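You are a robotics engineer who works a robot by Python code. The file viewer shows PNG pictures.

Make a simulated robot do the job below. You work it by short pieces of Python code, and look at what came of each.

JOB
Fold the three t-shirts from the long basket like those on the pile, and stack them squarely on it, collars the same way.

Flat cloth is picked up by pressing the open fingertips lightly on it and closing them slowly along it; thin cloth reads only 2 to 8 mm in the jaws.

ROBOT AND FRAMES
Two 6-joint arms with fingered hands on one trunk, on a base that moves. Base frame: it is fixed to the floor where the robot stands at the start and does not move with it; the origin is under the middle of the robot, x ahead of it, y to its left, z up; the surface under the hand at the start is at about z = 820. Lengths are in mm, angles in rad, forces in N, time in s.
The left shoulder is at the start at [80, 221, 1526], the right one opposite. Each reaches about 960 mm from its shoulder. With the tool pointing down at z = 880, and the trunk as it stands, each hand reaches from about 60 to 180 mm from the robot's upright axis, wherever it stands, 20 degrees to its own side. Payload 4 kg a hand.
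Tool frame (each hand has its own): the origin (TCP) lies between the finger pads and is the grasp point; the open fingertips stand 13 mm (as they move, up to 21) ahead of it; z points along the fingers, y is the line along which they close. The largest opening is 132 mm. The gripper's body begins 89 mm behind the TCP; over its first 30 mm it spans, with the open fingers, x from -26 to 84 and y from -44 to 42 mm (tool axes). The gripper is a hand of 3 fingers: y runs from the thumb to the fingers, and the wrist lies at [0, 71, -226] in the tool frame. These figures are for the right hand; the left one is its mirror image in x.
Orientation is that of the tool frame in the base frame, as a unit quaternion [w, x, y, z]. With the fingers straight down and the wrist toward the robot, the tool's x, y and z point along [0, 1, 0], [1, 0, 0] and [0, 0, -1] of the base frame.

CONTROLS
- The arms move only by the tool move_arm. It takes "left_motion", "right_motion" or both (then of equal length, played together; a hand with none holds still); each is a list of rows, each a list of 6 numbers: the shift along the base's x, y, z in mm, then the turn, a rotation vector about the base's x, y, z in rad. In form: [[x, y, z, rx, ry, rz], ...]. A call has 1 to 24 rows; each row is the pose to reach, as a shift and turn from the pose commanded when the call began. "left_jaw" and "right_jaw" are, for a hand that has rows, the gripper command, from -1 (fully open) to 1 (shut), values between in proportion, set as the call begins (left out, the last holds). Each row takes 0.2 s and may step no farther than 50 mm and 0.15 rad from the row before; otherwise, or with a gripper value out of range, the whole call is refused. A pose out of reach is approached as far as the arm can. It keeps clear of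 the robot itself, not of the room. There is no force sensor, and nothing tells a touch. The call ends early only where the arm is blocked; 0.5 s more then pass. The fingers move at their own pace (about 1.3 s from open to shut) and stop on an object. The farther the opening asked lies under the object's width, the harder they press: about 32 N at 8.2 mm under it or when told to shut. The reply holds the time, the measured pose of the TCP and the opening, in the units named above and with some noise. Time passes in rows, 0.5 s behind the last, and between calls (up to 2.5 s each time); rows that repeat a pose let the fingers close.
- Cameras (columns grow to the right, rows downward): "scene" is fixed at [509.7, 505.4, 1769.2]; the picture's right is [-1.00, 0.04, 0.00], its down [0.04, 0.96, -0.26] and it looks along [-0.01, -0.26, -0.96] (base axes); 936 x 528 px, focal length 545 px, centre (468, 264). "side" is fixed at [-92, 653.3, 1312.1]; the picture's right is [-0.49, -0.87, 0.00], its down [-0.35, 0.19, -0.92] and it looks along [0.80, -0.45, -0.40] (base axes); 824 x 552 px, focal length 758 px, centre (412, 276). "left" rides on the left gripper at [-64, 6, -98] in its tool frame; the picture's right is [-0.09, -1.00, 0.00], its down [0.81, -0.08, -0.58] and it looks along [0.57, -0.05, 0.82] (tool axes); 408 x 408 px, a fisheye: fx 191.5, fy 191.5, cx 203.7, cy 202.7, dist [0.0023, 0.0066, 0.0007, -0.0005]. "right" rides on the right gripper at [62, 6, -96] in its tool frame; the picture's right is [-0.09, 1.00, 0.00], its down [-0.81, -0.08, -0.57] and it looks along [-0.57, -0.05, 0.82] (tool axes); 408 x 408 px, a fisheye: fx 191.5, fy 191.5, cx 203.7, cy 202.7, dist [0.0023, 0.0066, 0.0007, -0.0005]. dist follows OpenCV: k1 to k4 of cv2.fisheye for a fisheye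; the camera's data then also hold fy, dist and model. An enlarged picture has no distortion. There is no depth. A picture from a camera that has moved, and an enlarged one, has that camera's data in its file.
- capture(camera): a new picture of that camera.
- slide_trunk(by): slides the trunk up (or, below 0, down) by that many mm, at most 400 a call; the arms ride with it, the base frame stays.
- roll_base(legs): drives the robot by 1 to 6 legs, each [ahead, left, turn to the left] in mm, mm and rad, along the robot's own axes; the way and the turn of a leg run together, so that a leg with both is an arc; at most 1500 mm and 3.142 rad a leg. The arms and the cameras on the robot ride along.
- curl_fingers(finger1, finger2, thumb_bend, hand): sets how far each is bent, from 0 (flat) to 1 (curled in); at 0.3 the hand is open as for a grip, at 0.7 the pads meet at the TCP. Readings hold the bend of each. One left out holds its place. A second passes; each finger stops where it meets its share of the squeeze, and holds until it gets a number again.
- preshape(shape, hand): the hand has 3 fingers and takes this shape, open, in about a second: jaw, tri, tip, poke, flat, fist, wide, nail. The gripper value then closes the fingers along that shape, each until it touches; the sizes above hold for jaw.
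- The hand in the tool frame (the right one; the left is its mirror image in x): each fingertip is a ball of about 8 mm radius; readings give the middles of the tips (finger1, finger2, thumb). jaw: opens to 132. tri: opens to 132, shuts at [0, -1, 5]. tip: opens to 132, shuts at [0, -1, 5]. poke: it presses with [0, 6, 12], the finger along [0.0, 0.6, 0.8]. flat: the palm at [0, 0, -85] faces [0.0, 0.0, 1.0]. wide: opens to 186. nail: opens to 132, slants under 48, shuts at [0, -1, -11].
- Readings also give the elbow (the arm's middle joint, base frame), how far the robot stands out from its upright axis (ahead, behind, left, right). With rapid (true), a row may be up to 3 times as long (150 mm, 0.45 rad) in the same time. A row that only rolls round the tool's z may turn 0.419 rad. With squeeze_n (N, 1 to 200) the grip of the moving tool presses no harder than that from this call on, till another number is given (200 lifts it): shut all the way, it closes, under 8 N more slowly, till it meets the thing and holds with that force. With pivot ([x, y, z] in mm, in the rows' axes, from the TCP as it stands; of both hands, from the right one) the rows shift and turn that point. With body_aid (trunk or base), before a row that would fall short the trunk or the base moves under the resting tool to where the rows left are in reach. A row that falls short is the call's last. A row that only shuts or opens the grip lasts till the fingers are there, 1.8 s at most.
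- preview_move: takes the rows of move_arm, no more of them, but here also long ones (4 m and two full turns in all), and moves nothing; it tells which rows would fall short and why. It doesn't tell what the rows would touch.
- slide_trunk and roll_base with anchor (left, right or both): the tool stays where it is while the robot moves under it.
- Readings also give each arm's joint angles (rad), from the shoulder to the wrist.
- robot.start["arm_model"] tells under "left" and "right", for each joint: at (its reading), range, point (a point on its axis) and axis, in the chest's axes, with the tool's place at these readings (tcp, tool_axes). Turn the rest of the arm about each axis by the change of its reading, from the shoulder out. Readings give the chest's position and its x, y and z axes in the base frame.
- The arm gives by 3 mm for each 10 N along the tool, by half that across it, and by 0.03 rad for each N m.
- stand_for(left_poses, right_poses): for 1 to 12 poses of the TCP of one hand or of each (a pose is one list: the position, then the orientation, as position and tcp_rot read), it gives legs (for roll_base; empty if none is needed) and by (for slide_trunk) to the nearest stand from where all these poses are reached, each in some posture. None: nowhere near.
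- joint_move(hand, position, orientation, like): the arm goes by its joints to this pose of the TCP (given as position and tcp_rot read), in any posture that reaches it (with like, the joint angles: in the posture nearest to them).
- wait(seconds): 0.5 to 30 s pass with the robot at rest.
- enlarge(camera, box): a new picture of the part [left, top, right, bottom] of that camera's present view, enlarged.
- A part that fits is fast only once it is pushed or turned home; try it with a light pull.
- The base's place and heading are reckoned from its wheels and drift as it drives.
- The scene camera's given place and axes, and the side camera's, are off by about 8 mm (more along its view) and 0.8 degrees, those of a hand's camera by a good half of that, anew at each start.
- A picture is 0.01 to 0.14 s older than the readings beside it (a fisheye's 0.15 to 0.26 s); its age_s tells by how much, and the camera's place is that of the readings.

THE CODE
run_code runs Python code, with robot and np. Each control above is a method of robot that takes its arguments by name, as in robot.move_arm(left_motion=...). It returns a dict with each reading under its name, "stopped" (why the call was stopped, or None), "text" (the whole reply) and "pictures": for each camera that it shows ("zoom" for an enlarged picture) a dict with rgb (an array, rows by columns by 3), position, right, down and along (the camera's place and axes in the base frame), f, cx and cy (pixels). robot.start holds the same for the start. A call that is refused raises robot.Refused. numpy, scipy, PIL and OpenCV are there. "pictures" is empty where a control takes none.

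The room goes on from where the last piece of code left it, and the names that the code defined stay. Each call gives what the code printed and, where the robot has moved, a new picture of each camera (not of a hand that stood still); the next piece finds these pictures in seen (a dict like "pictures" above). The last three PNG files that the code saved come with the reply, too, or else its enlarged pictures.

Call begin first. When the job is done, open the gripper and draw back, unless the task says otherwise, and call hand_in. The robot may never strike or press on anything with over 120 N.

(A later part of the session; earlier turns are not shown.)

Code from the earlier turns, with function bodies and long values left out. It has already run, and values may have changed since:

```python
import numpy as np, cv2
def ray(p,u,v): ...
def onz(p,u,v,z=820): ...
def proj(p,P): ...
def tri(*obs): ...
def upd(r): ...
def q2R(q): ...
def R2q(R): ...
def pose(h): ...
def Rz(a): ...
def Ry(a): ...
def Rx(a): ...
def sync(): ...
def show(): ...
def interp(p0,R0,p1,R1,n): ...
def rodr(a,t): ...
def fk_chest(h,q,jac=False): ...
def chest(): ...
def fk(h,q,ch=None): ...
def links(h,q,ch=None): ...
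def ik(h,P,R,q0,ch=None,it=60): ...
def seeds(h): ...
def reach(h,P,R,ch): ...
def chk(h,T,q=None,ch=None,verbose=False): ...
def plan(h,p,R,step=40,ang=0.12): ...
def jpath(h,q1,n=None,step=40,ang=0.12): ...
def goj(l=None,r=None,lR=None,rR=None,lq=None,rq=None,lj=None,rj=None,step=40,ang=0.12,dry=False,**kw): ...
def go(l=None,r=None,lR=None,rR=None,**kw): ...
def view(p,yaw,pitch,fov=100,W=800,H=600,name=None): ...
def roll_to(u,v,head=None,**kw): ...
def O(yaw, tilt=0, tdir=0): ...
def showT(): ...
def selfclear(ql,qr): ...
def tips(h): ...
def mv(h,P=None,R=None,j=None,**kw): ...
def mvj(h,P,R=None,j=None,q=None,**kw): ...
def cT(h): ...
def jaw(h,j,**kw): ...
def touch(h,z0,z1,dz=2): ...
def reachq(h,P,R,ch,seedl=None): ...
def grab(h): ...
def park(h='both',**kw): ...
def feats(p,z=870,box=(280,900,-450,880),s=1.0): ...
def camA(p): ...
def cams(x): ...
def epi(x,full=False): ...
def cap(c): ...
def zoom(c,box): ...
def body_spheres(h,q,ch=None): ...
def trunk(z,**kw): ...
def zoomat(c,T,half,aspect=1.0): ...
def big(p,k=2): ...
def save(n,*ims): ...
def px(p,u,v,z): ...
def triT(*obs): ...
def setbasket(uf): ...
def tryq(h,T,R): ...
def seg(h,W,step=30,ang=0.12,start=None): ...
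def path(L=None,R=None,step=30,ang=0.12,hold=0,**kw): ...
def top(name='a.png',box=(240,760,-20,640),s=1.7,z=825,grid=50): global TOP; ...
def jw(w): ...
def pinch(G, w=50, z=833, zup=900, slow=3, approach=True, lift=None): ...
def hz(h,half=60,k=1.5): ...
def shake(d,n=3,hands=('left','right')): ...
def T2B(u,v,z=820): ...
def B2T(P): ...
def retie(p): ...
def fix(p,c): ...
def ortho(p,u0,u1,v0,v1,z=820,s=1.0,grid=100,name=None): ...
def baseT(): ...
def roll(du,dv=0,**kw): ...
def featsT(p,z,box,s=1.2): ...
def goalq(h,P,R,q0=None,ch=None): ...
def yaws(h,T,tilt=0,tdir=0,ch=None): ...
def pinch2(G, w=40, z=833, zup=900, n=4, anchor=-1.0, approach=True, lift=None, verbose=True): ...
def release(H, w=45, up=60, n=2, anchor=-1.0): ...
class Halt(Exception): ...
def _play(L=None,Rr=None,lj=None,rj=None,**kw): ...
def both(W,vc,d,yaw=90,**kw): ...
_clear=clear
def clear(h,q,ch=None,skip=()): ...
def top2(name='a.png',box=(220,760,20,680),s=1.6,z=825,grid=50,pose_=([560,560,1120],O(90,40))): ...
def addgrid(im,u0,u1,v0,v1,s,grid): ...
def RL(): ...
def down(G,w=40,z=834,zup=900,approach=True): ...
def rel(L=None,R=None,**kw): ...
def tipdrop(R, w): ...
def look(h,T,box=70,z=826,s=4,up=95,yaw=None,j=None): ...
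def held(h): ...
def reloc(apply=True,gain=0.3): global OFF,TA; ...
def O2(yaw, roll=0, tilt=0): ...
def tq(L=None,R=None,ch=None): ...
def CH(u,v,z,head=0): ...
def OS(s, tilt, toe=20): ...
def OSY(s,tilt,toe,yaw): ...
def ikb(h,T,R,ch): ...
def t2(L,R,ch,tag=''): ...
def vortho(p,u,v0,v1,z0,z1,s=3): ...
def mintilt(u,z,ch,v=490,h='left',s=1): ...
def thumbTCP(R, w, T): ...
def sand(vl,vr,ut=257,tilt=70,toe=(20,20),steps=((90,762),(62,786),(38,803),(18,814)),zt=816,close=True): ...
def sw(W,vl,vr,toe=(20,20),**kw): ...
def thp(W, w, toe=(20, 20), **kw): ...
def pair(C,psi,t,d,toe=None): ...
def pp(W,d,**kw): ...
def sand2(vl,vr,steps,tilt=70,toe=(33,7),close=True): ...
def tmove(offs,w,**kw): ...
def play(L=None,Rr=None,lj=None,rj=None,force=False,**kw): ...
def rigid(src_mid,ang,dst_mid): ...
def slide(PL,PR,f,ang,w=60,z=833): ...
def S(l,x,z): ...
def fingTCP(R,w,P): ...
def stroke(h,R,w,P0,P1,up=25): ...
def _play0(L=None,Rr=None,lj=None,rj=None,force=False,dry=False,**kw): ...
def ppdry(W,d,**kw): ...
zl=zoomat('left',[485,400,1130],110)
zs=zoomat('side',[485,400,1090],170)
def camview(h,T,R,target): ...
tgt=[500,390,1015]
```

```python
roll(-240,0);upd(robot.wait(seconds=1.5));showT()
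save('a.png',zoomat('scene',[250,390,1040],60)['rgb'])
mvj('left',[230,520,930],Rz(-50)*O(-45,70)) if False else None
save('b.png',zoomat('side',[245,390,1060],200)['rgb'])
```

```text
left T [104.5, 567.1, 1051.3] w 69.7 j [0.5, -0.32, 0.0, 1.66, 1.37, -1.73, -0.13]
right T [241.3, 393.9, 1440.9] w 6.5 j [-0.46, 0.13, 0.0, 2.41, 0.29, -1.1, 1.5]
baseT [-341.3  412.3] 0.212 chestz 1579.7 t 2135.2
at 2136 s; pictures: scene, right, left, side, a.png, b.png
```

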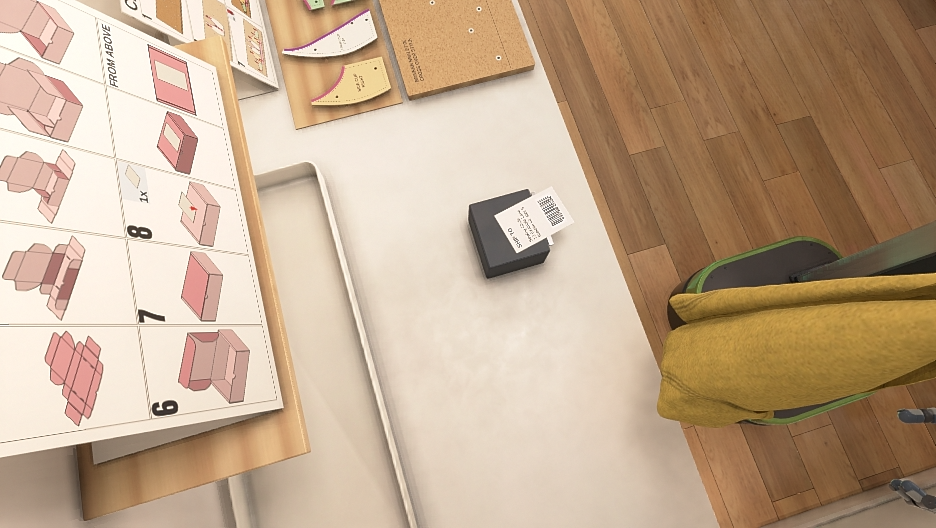

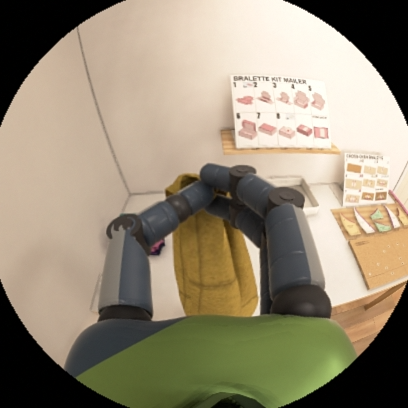

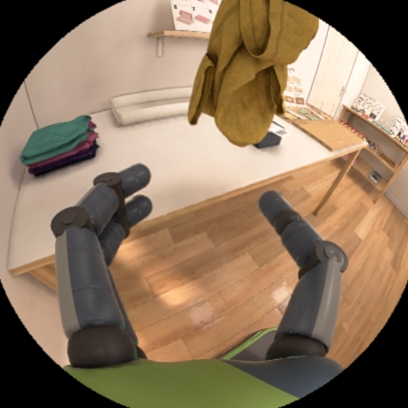

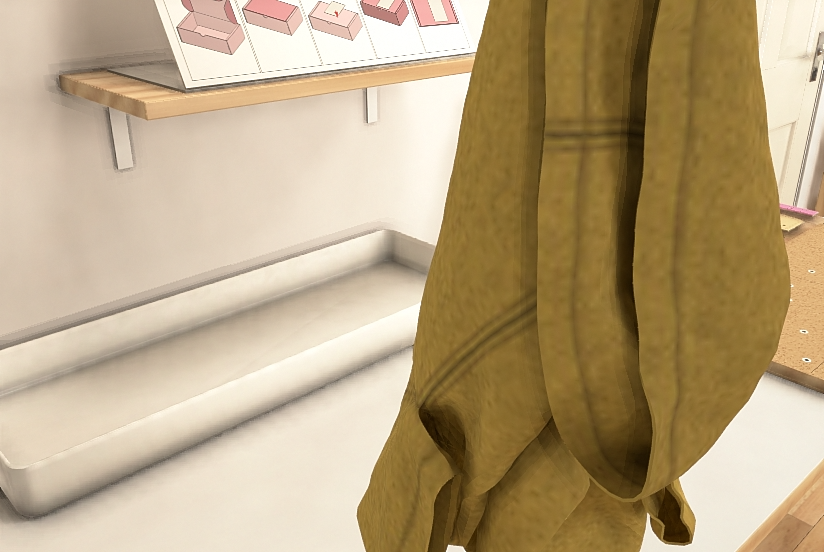

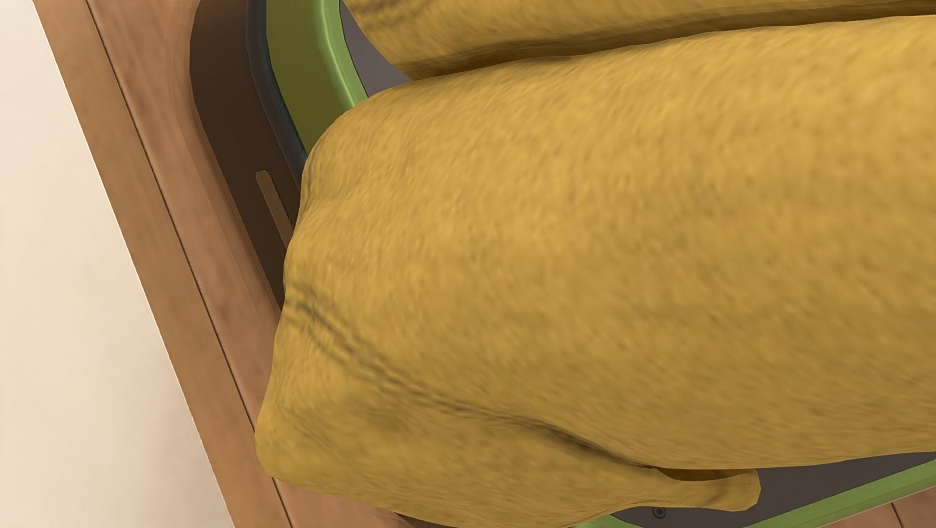

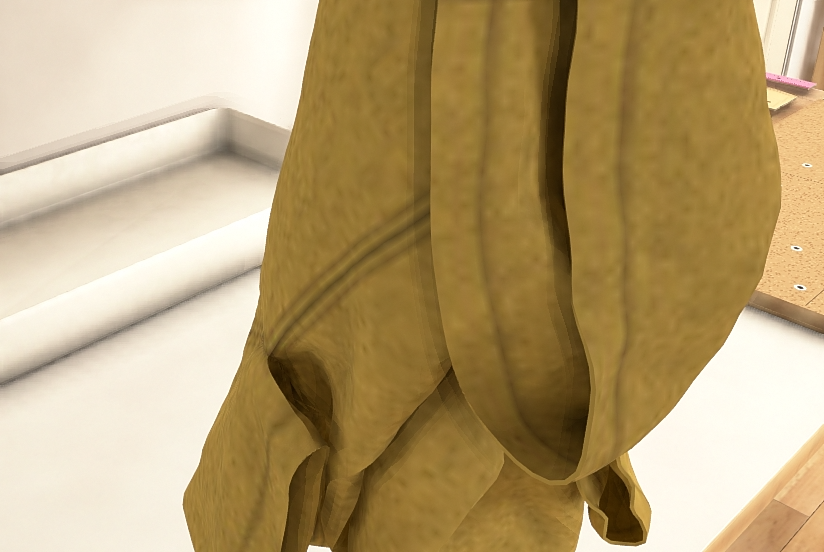

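```python
tgt=[255,390,1015]
for T in([200,420,900],[260,470,920],[230,500,900],[300,480,930],[330,450,930]):
  for yaw in(-90,-45,0):
    for t in(70,85,100):
      for td in(0,-25,-50):
        R=Rz(td)*O(yaw,t);c,a=camview('left',T,R,tgt)
        if a>45: continue
        q,e,m=goalq('left',T2B(*T),R)
        if e<3e-3 and m>0.08 and q[5]<-0.3: print(T,yaw,t,td,c,a,round(m,2),_clear('left',q),np.round(q,1).tolist())
```

```text
[200, 420, 900] -90 70 0 [ 86. 414. 873.] 27 0.51 (133, 'fing', 'table') [-0.8, 0.3, 0.0, 0.5, -1.4, -1.4, 0.5]
[200, 420, 900] -90 70 -25 [ 94. 463. 873.] 24 0.9 (129, 'fing', 'table') [-0.6, 0.0, 0.0, 0.9, -1.7, -0.9, 0.3]
[200, 420, 900] -90 70 -50 [122. 503. 873.] 25 0.23 (118, 'fing', 'table') [-0.3, -0.0, 0.0, 1.0, -2.6, -0.4, 0.9]
[200, 420, 900] -90 85 -25 [104. 458. 845.] 16 0.18 (122, 'fing', 'table') [-0.7, 0.3, 0.0, 0.2, -2.1, -1.2, 1.1]
[200, 420, 900] -45 70 0 [ 94. 371. 895.] 37 0.84 (133, 'fing', 'table') [-0.8, 0.1, 0.0, 1.0, -0.9, -1.2, 0.7]
[200, 420, 900] -45 70 -25 [ 83. 420. 895.] 32 1.11 (129, 'fing', 'table') [-0.6, -0.0, 0.0, 1.2, -0.9, -0.7, 0.2]
[200, 420, 900] -45 70 -50 [ 94. 469. 895.] 30 1.1 (118, 'fing', 'table') [-0.3, -0.1, 0.0, 1.2, -0.2, -0.3, -0.9]
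[200, 420, 900] -45 85 0 [ 99. 371. 868.] 31 0.58 (127, 'fing', 'table') [-0.8, 0.2, 0.0, 0.6, -1.2, -1.1, 1.2]
[200, 420, 900] -45 85 -25 [ 87. 418. 868.] 26 0.89 (122, 'fing', 'table') [-0.6, 0.0, 0.0, 0.9, -1.5, -0.6, 1.0]
[200, 420, 900] 0 70 -50 [ 93. 448. 939.] 43 1.14 (118, 'fing', 'table') [-0.2, 0.0, 0.0, 1.2, 0.4, -0.8, -0.9]
[200, 420, 900] 0 85 0 [103. 356. 915.] 45 0.92 (127, 'fing', 'table') [-0.7, 0.0, 0.0, 1.0, -1.0, -0.6, 1.5]
[200, 420, 900] 0 85 -50 [ 89. 453. 915.] 37 0.91 (110, 'fing', 'table') [-0.1, 0.1, 0.0, 0.9, 1.0, -0.6, -1.5]
[200, 420, 900] 0 100 0 [102. 356. 889.] 39 0.3 (118, 'fing', 'table') [-0.7, 0.3, 0.0, 0.3, -1.9, -0.7, 2.5]
[200, 420, 900] 0 100 -50 [ 88. 454. 889.] 30 0.21 (100, 'fing', 'table') [-0.1, 0.3, 0.0, 0.2, 2.0, -0.7, -2.5]
[260, 470, 920] -90 70 0 [146. 464. 893.] 42 0.66 (111, 'fing', 'table') [-0.6, 0.3, 0.0, 0.7, -1.5, -1.3, 0.3]
[260, 470, 920] -90 70 -25 [154. 513. 893.] 34 0.94 (109, 'fing', 'table') [-0.4, 0.0, 0.0, 1.0, -1.8, -0.7, 0.3]
[260, 470, 920] -90 85 -25 [164. 508. 865.] 29 0.45 (88, 'cam', 'table') [-0.4, 0.2, 0.0, 0.5, -2.3, -1.0, 1.0]
[260, 470, 920] -45 70 -50 [154. 519. 915.] 38 1.09 (103, 'fing', 'table') [-0.1, 0.1, 0.0, 1.1, 0.1, -0.4, -1.3]
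[260, 470, 920] -45 85 -25 [147. 468. 888.] 42 0.91 (97, 'fing', 'table') [-0.3, 0.0, 0.0, 0.9, -1.5, -0.4, 0.8]
[260, 470, 920] -45 100 -25 [158. 463. 863.] 38 0.25 (83, 'fing', 'table') [-0.3, 0.3, 0.0, 0.3, -2.5, -0.7, 2.0]
[230, 500, 900] -90 70 0 [116. 494. 873.] 43 0.72 (112, 'fing', 'table') [-0.6, 0.2, 0.0, 0.8, -1.5, -1.2, 0.4]
[230, 500, 900] -90 70 -25 [124. 543. 873.] 32 0.94 (108, 'fing', 'table') [-0.4, -0.0, 0.0, 1.0, -1.9, -0.7, 0.4]
[230, 500, 900] -90 85 -25 [134. 538. 845.] 26 0.41 (99, 'fing', 'table') [-0.4, 0.2, 0.0, 0.4, -2.4, -1.0, 1.1]
[230, 500, 900] -45 70 -50 [124. 549. 895.] 37 1.1 (99, 'fing', 'table') [-0.0, -0.0, 0.0, 1.1, 0.3, -0.3, -1.6]
[230, 500, 900] -45 85 -25 [117. 498. 868.] 42 0.91 (99, 'fing', 'table') [-0.3, -0.0, 0.0, 0.9, -1.7, -0.4, 1.0]
[300, 480, 930] -90 70 -25 [194. 523. 903.] 44 0.87 (87, 'cam', 'table') [-0.3, 0.1, 0.0, 0.9, -1.8, -0.6, 0.3]
[300, 480, 930] -90 85 -25 [204. 518. 875.] 39 0.22 (59, 'cam', 'table') [-0.3, 0.4, 0.0, 0.3, -2.4, -1.0, 1.1]
at 2136 s; pictures: none, as the robot has not moved
```

```python
mvj('left',[150,520,930],Rz(-20)*O(0,65),step=45,ang=.14)
mvj('left',[200,440,900],Rz(-25)*O(-80,70),step=45,ang=.14);upd(robot.wait(seconds=1))
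zl=zoomat('left',[255,390,1030],80);save('a.png',big(zl,2));showT()
```

```text
left T [199.4, 440.3, 900.1] w 69.7 j [-0.6, -0.04, 0.0, 1.06, -1.56, -0.83, 0.32]
right T [241.6, 393.4, 1441.0] w 6.5 j [-0.46, 0.13, 0.0, 2.41, 0.29, -1.1, 1.5]
baseT [-341.3  412.3] 0.212 chestz 1579.7 t 2145.8
at 2146 s; pictures: scene, left, side, a.png
```

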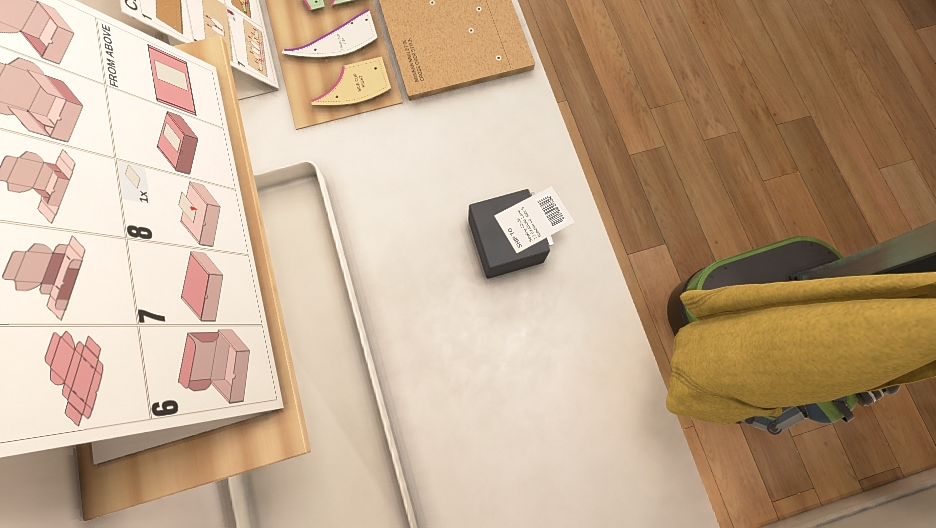

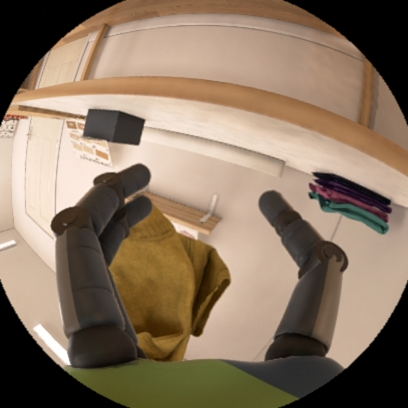

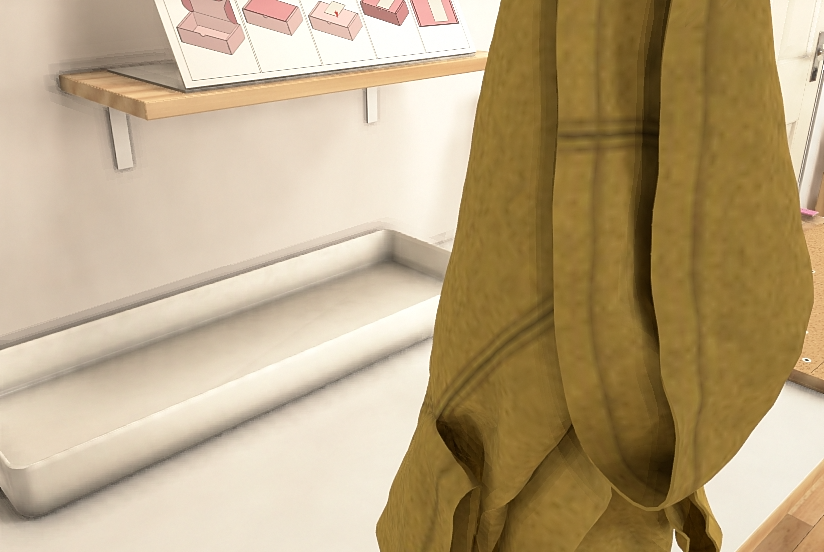

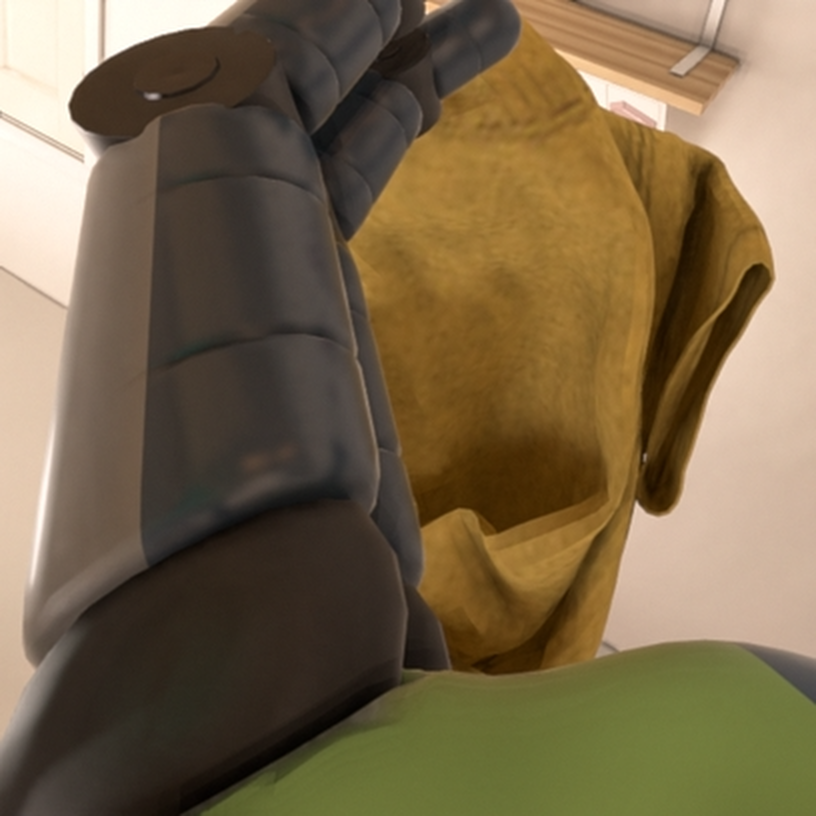

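```python
mvj('left',[225,385,905],Rz(-15)*O(-80,70),j=-1,step=30,ang=.1);upd(robot.wait(seconds=1))
zl=zoomat('left',[250,385,1020],65);save('a.png',big(zl,2));showT()
```

```text
left T [225.8, 384.8, 905.8] w 132.0 j [-0.76, 0.18, 0.0, 0.8, -1.4, -1.11, 0.38]
right T [241.9, 391.8, 1440.5] w 6.5 j [-0.46, 0.13, 0.0, 2.42, 0.28, -1.1, 1.5]
baseT [-341.3  412.3] 0.212 chestz 1578.6 t 2148.9
at 2149 s; pictures: scene, left, side, a.png
```

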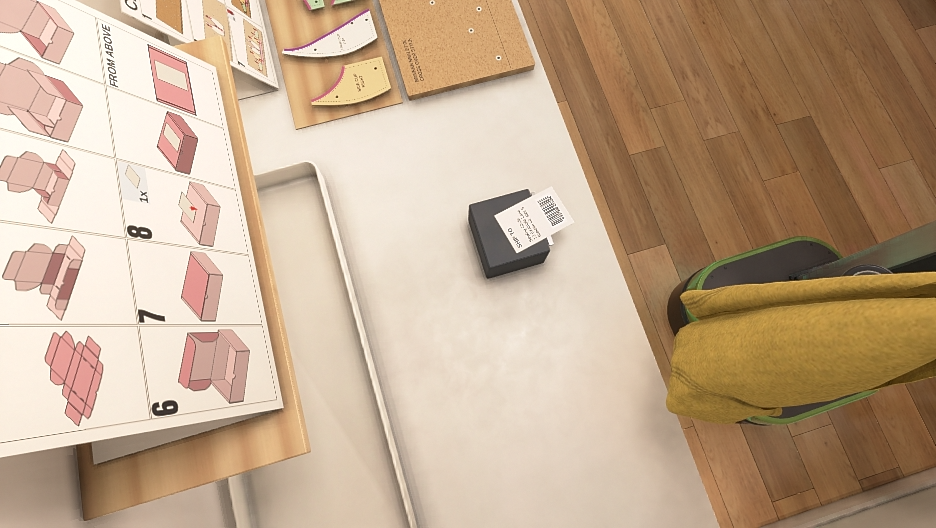

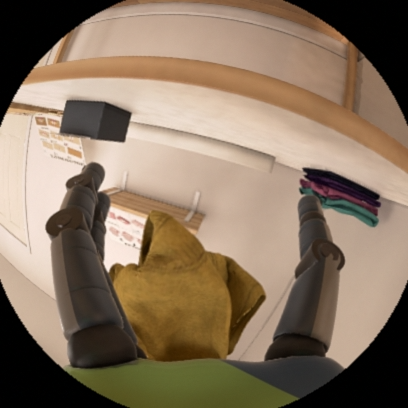

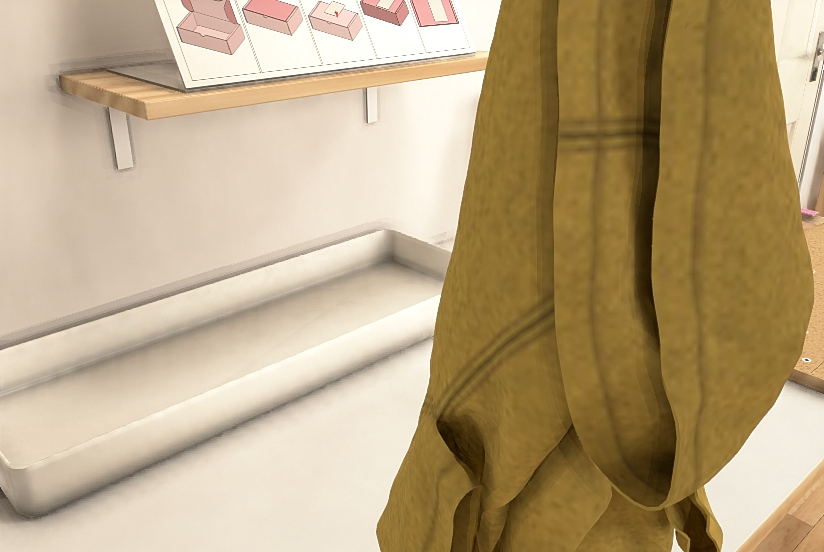

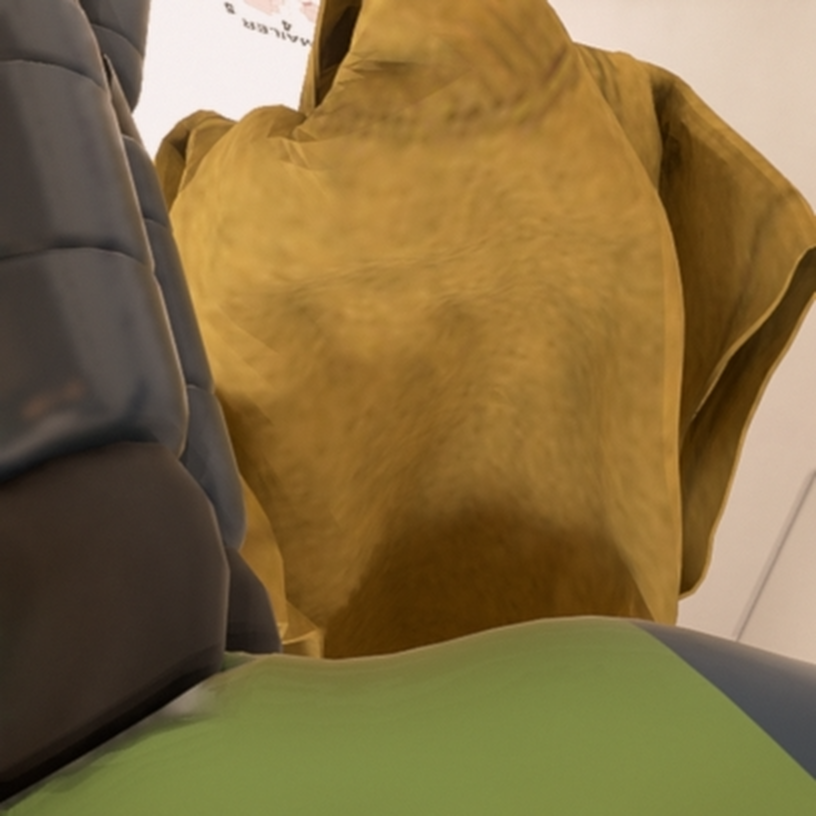

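```python
z=zoom('left',[120,195,230,305]);save('a.png',big(z,2))
```

```text
at 2149 s; pictures: a.png
```

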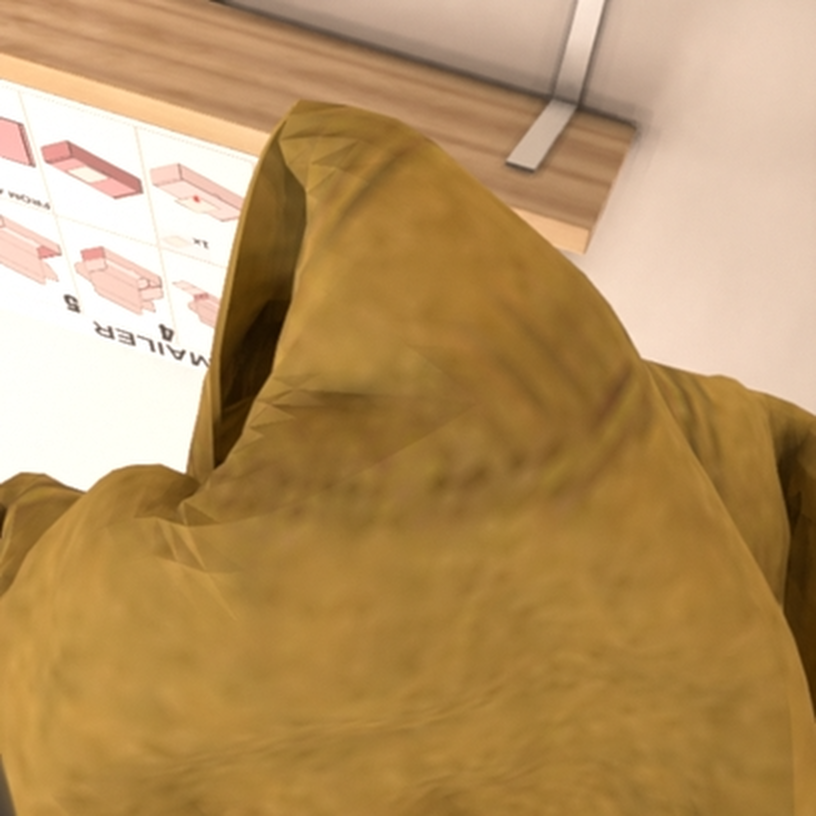

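```python
mvj('left',[150,520,930],Rz(-20)*O(0,65),step=45,ang=.14,j=jw(50))
mvj('left',[110,570,1030],Rz(-30)*O(90,78),step=45,ang=.14)
roll(235,0);upd(robot.wait(seconds=2.5));showT()
zA=zoomat('left',[500,470,1040],55)
Rg=Rz(-20)*O(90,80)
mv('left',[385,505,1010],Rg,step=25,hold=3);upd(robot.wait(seconds=0.7))
zB=zoomat('left',[500,470,1040],70);zs=zoomat('side',[500,470,1050],100)
save('a.png',np.hstack([big(zA,2),big(zB,2)]));save('b.png',zs['rgb'])
```

```text
left T [342.4, 566.2, 1031.3] w 49.0 j [0.49, -0.31, 0.0, 1.6, 1.38, -1.66, -0.17]
right T [474.2, 389.9, 1442.4] w 6.5 j [-0.45, 0.13, 0.0, 2.41, 0.29, -1.1, 1.5]
baseT [-106.9  406.6] 0.213 chestz 1579.3 t 2160.9
at 2163 s; pictures: scene, right, left, side, a.png, b.png
```

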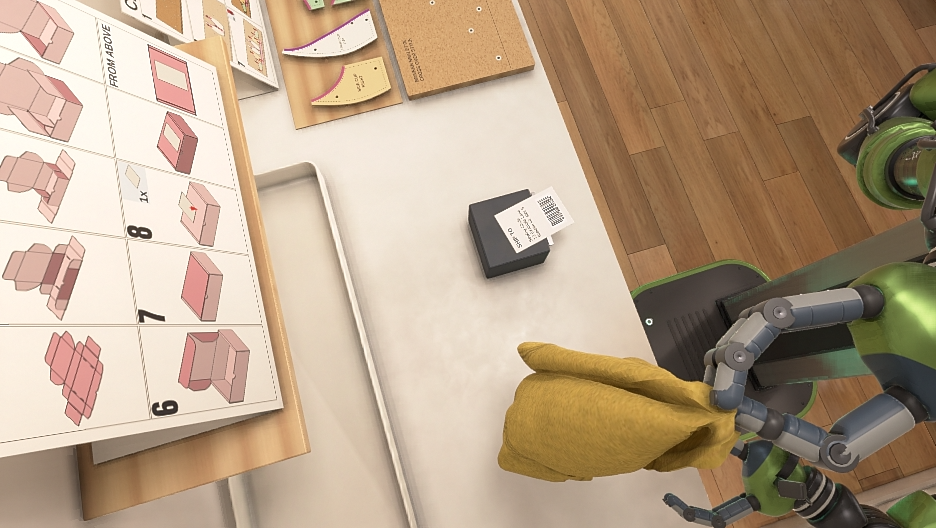

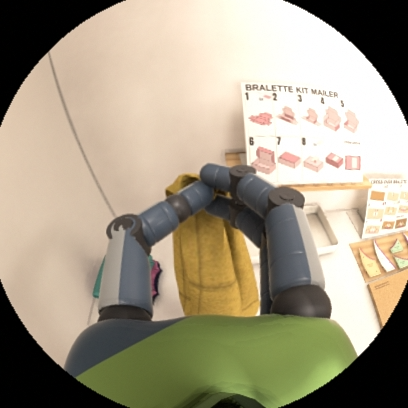

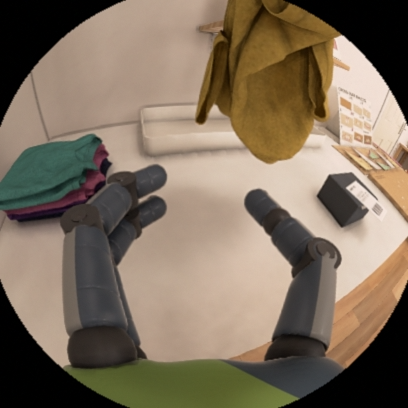

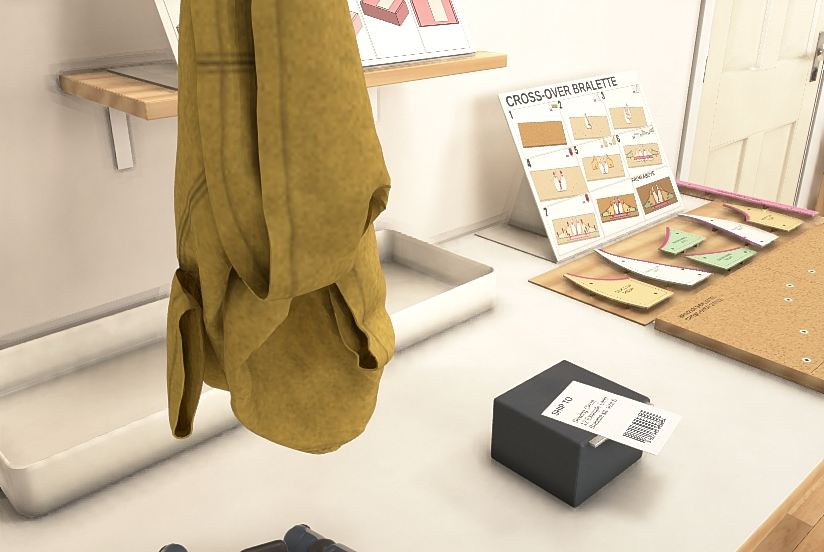

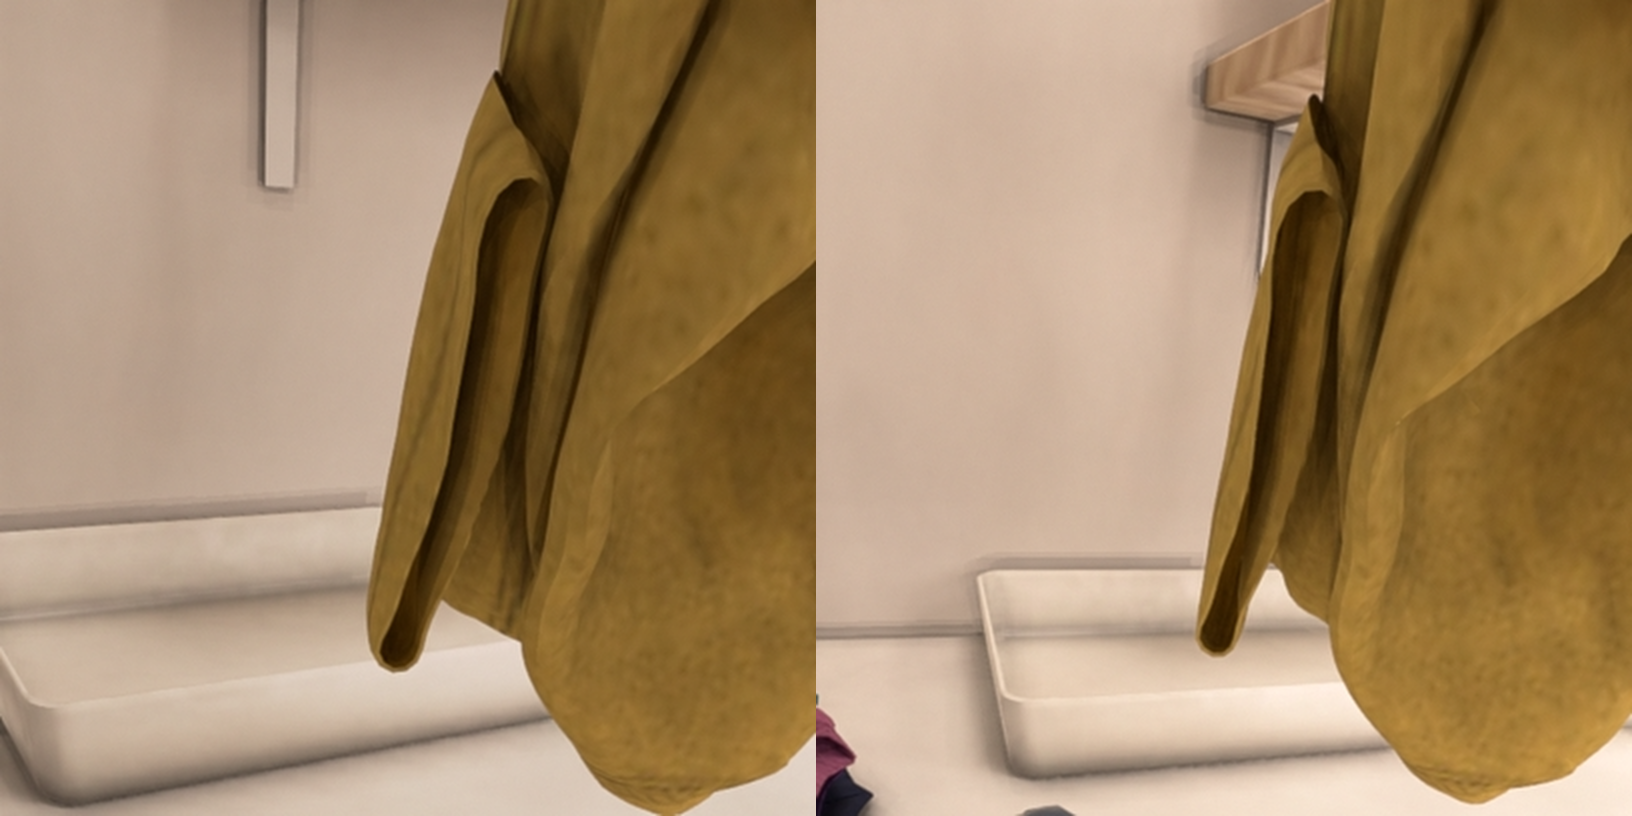

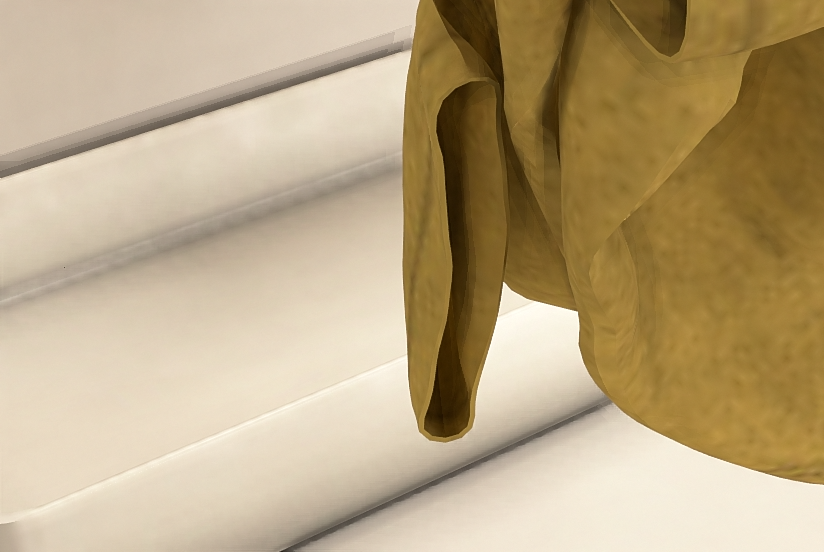

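```python
tip=triT((zA,398/2,668/2),(zB,(1216-816)/2,655/2),(zs,446,440));print(tip,triT((zA,398/2,668/2),(zB,(1216-816)/2,655/2)),triT((zB,(1216-816)/2,655/2),(zs,446,440)))
print(triT((zA,523/2,180/2),(zB,(1318-816)/2,192/2),(zs,478,81)), triT((zA,497/2,72/2),(zB,(1314-816)/2,96/2)))
tip=tip[0];d=np.array([np.cos(.35),-np.sin(.35),0])
path(L=[(tip-d*45+[0,0,15],Rg)],step=15,hold=3,lj=jw(44))
upd(robot.wait(seconds=0.5));zC=zoomat('left',tip,70);save('a.png',big(zC,2));save('b.png',zoomat('side',tip,100)['rgb']);print(np.array(px(zC,*tip))*2)
```

```text
(array([ 488.5,  473.1, 1008.5]), array([4.7, 3.1, 1.6])) (array([ 477.7,  478.7, 1012.8]), array([3.6, 3.6])) (array([ 483.5,  475.6, 1014.1]), array([0.3, 0.3]))
(array([ 487.5,  457.4, 1101.2]), array([0.6, 3.8, 3.5])) (array([ 502.9,  457.4, 1114.6]), array([1.4, 1.4]))
[407.49 443.62]
at 2166 s; pictures: scene, left, side, a.png, b.png
```

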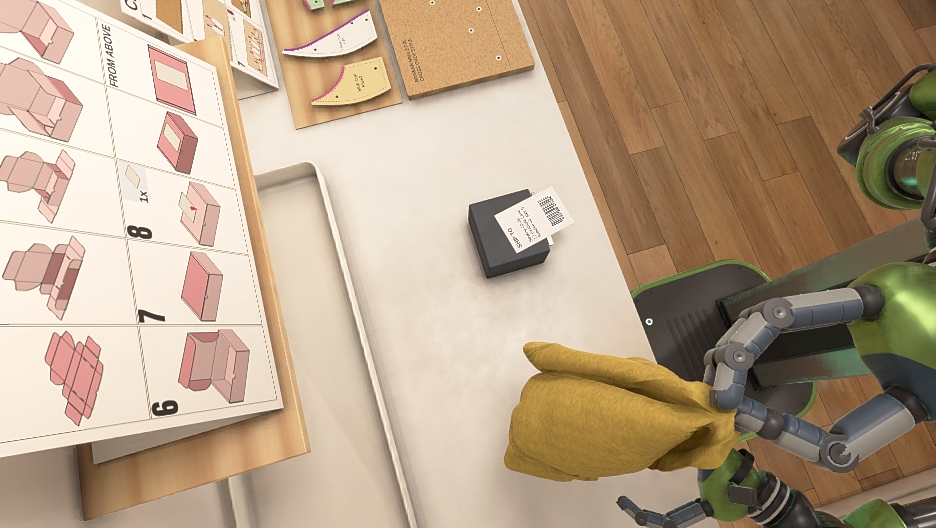

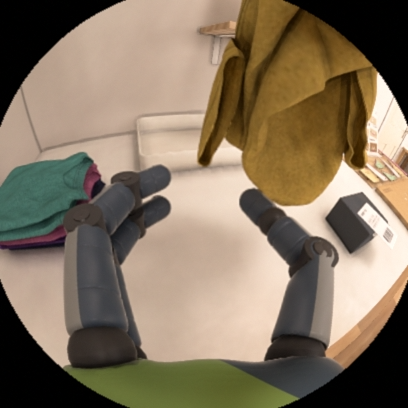

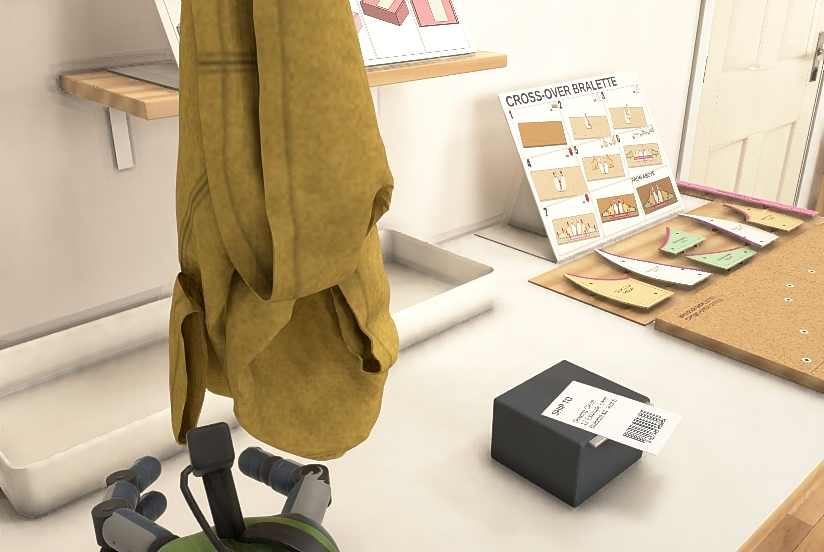

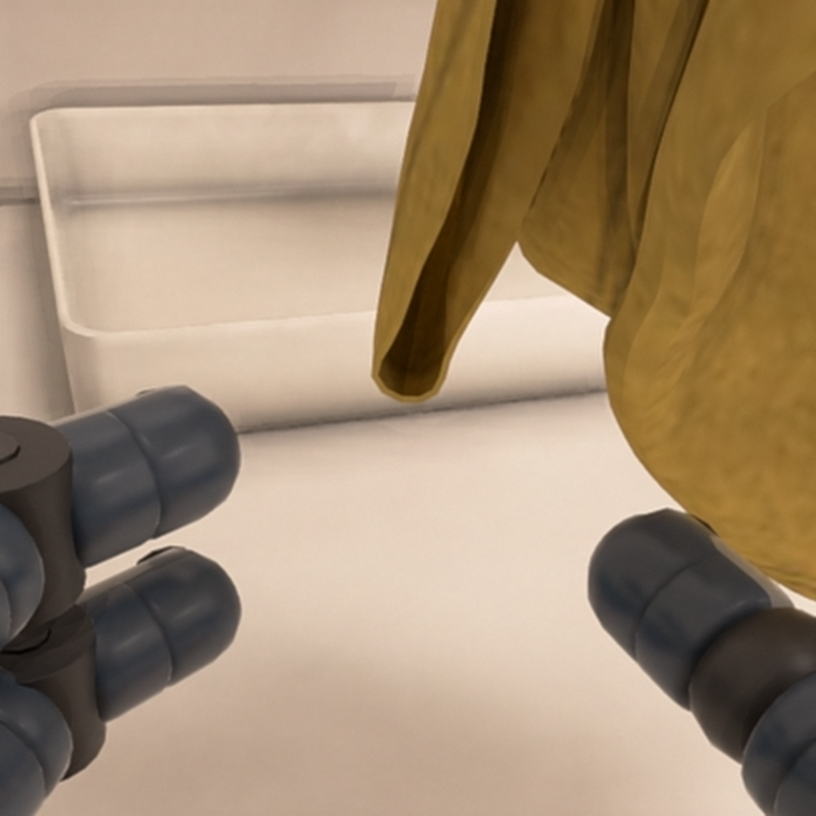

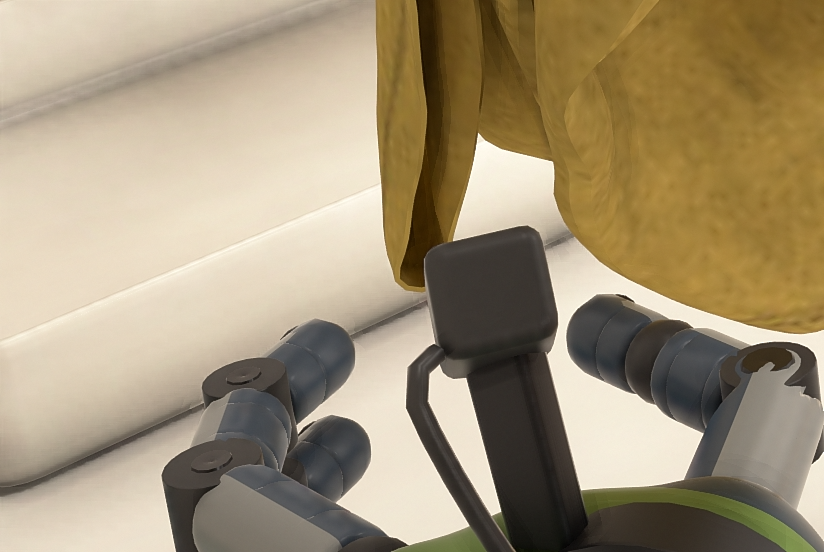

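```python
tip=np.array([486,474,1012.]);tg=tip+d*15+[0,2,19]
path(L=[(tg-d*25+[0,2,0],Rg),(tg,Rg)],step=10,hold=3,lj=jw(36))
save('a.png',big(cap('left'),2));save('b.png',zoomat('side',tg,90)['rgb'])
```

```text
at 2168 s; pictures: scene, left, side, a.png, b.png
```

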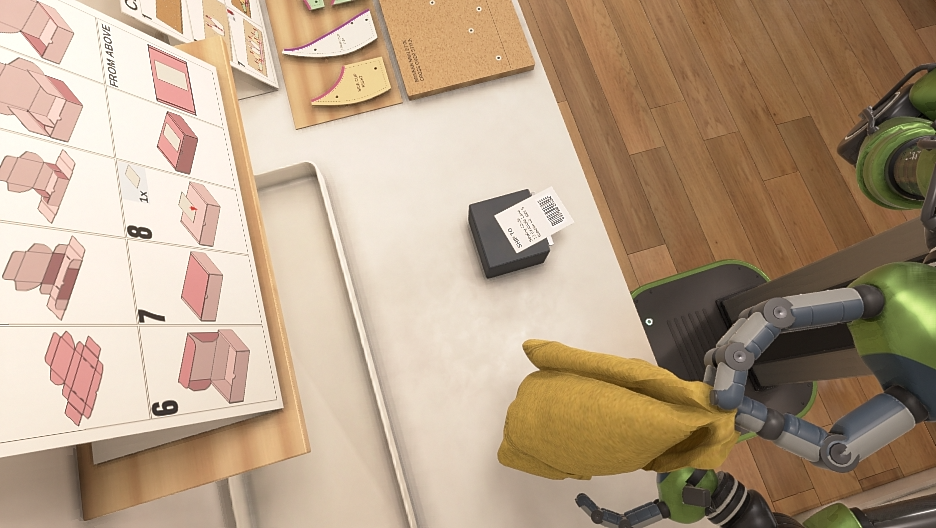

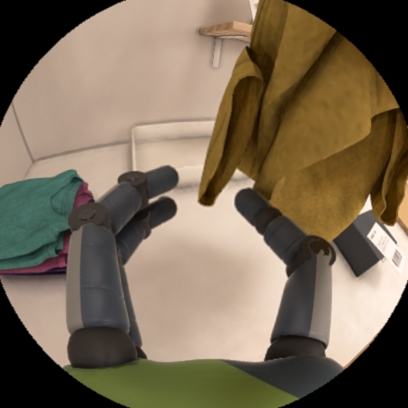

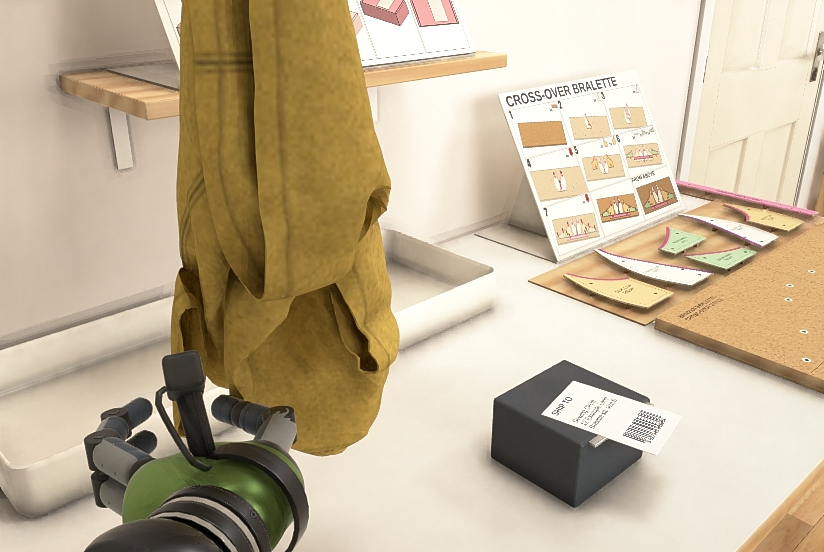

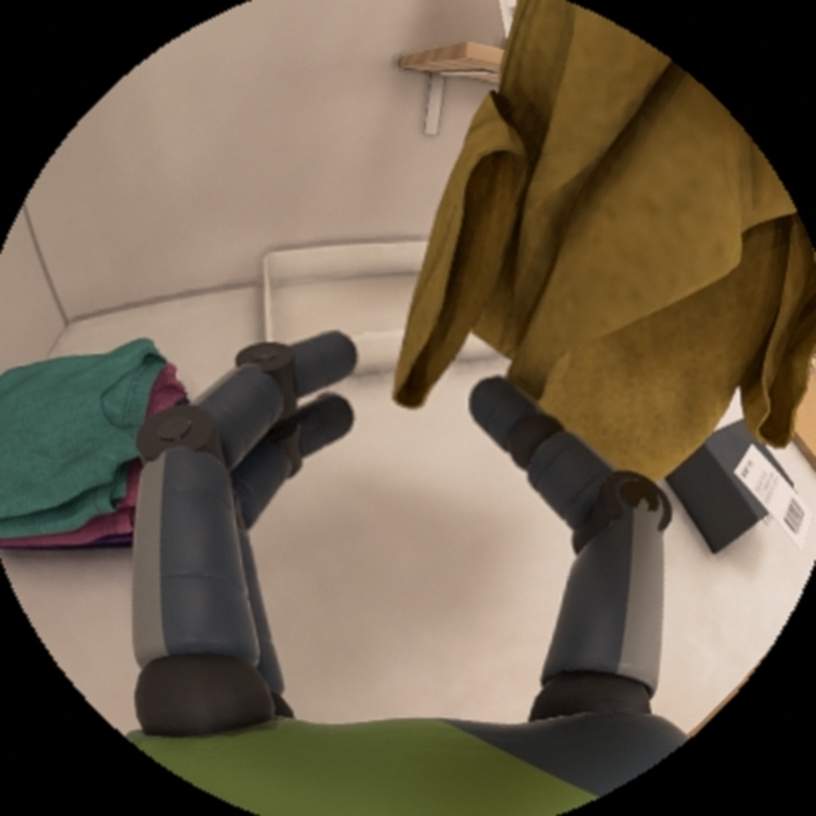

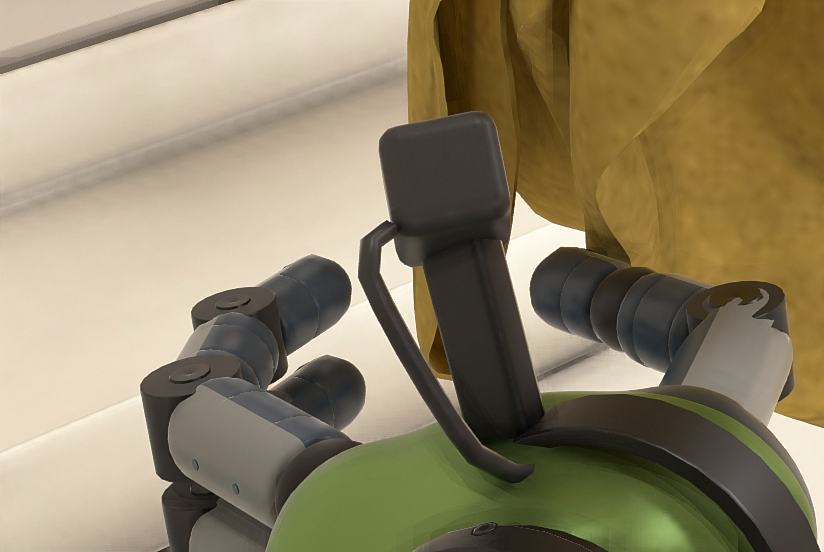

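```python
pl=cap('left');zs=zoomat('side',tg,90)
X=triT((pl,205,203),(zs,437,378));print(X,tg,np.round(tips('left'),1))
X=triT((pl,205,203),(zC,409/2,400/2));print(X)
zl=zoomat('left',tg,50);save('a.png',big(zl,2));save('b.png',zs['rgb'])
```

```text
(array([551.8, 446. , 965.4]), array([0., 0.])) [ 500.09  470.86 1031.  ] [[ 514.4  491.4 1042.2]
 [ 511.   492.7 1018.3]
 [ 493.8  443.5 1030.2]]
(array([541.1, 451.2, 977.5]), array([0.1, 0.1]))
at 2168 s; pictures: a.png, b.png
```

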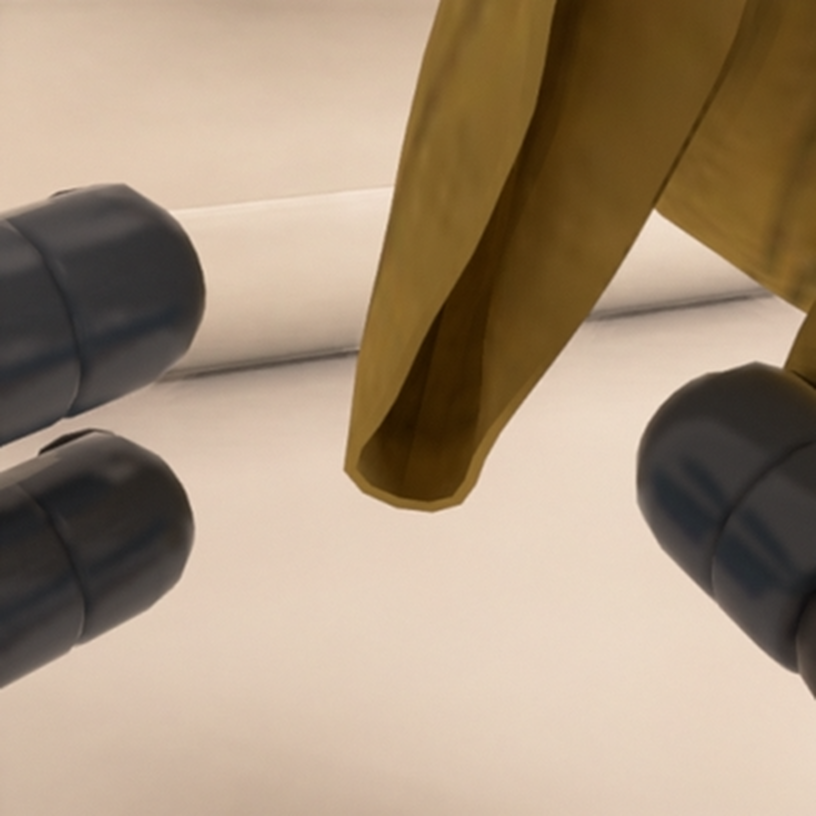

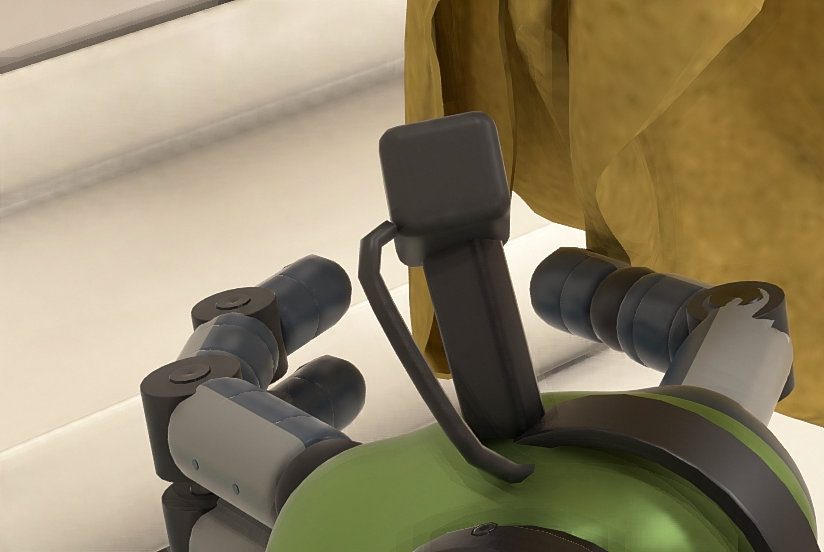

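```python
path(L=[([475,485,1020],Rg),([485,478,965],Rg)],step=15,hold=3);upd(robot.wait(seconds=1))
zD=zoomat('left',[545,449,985],60);save('a.png',big(zD,2))
```

```text
at 2172 s; pictures: scene, left, side, a.png
```

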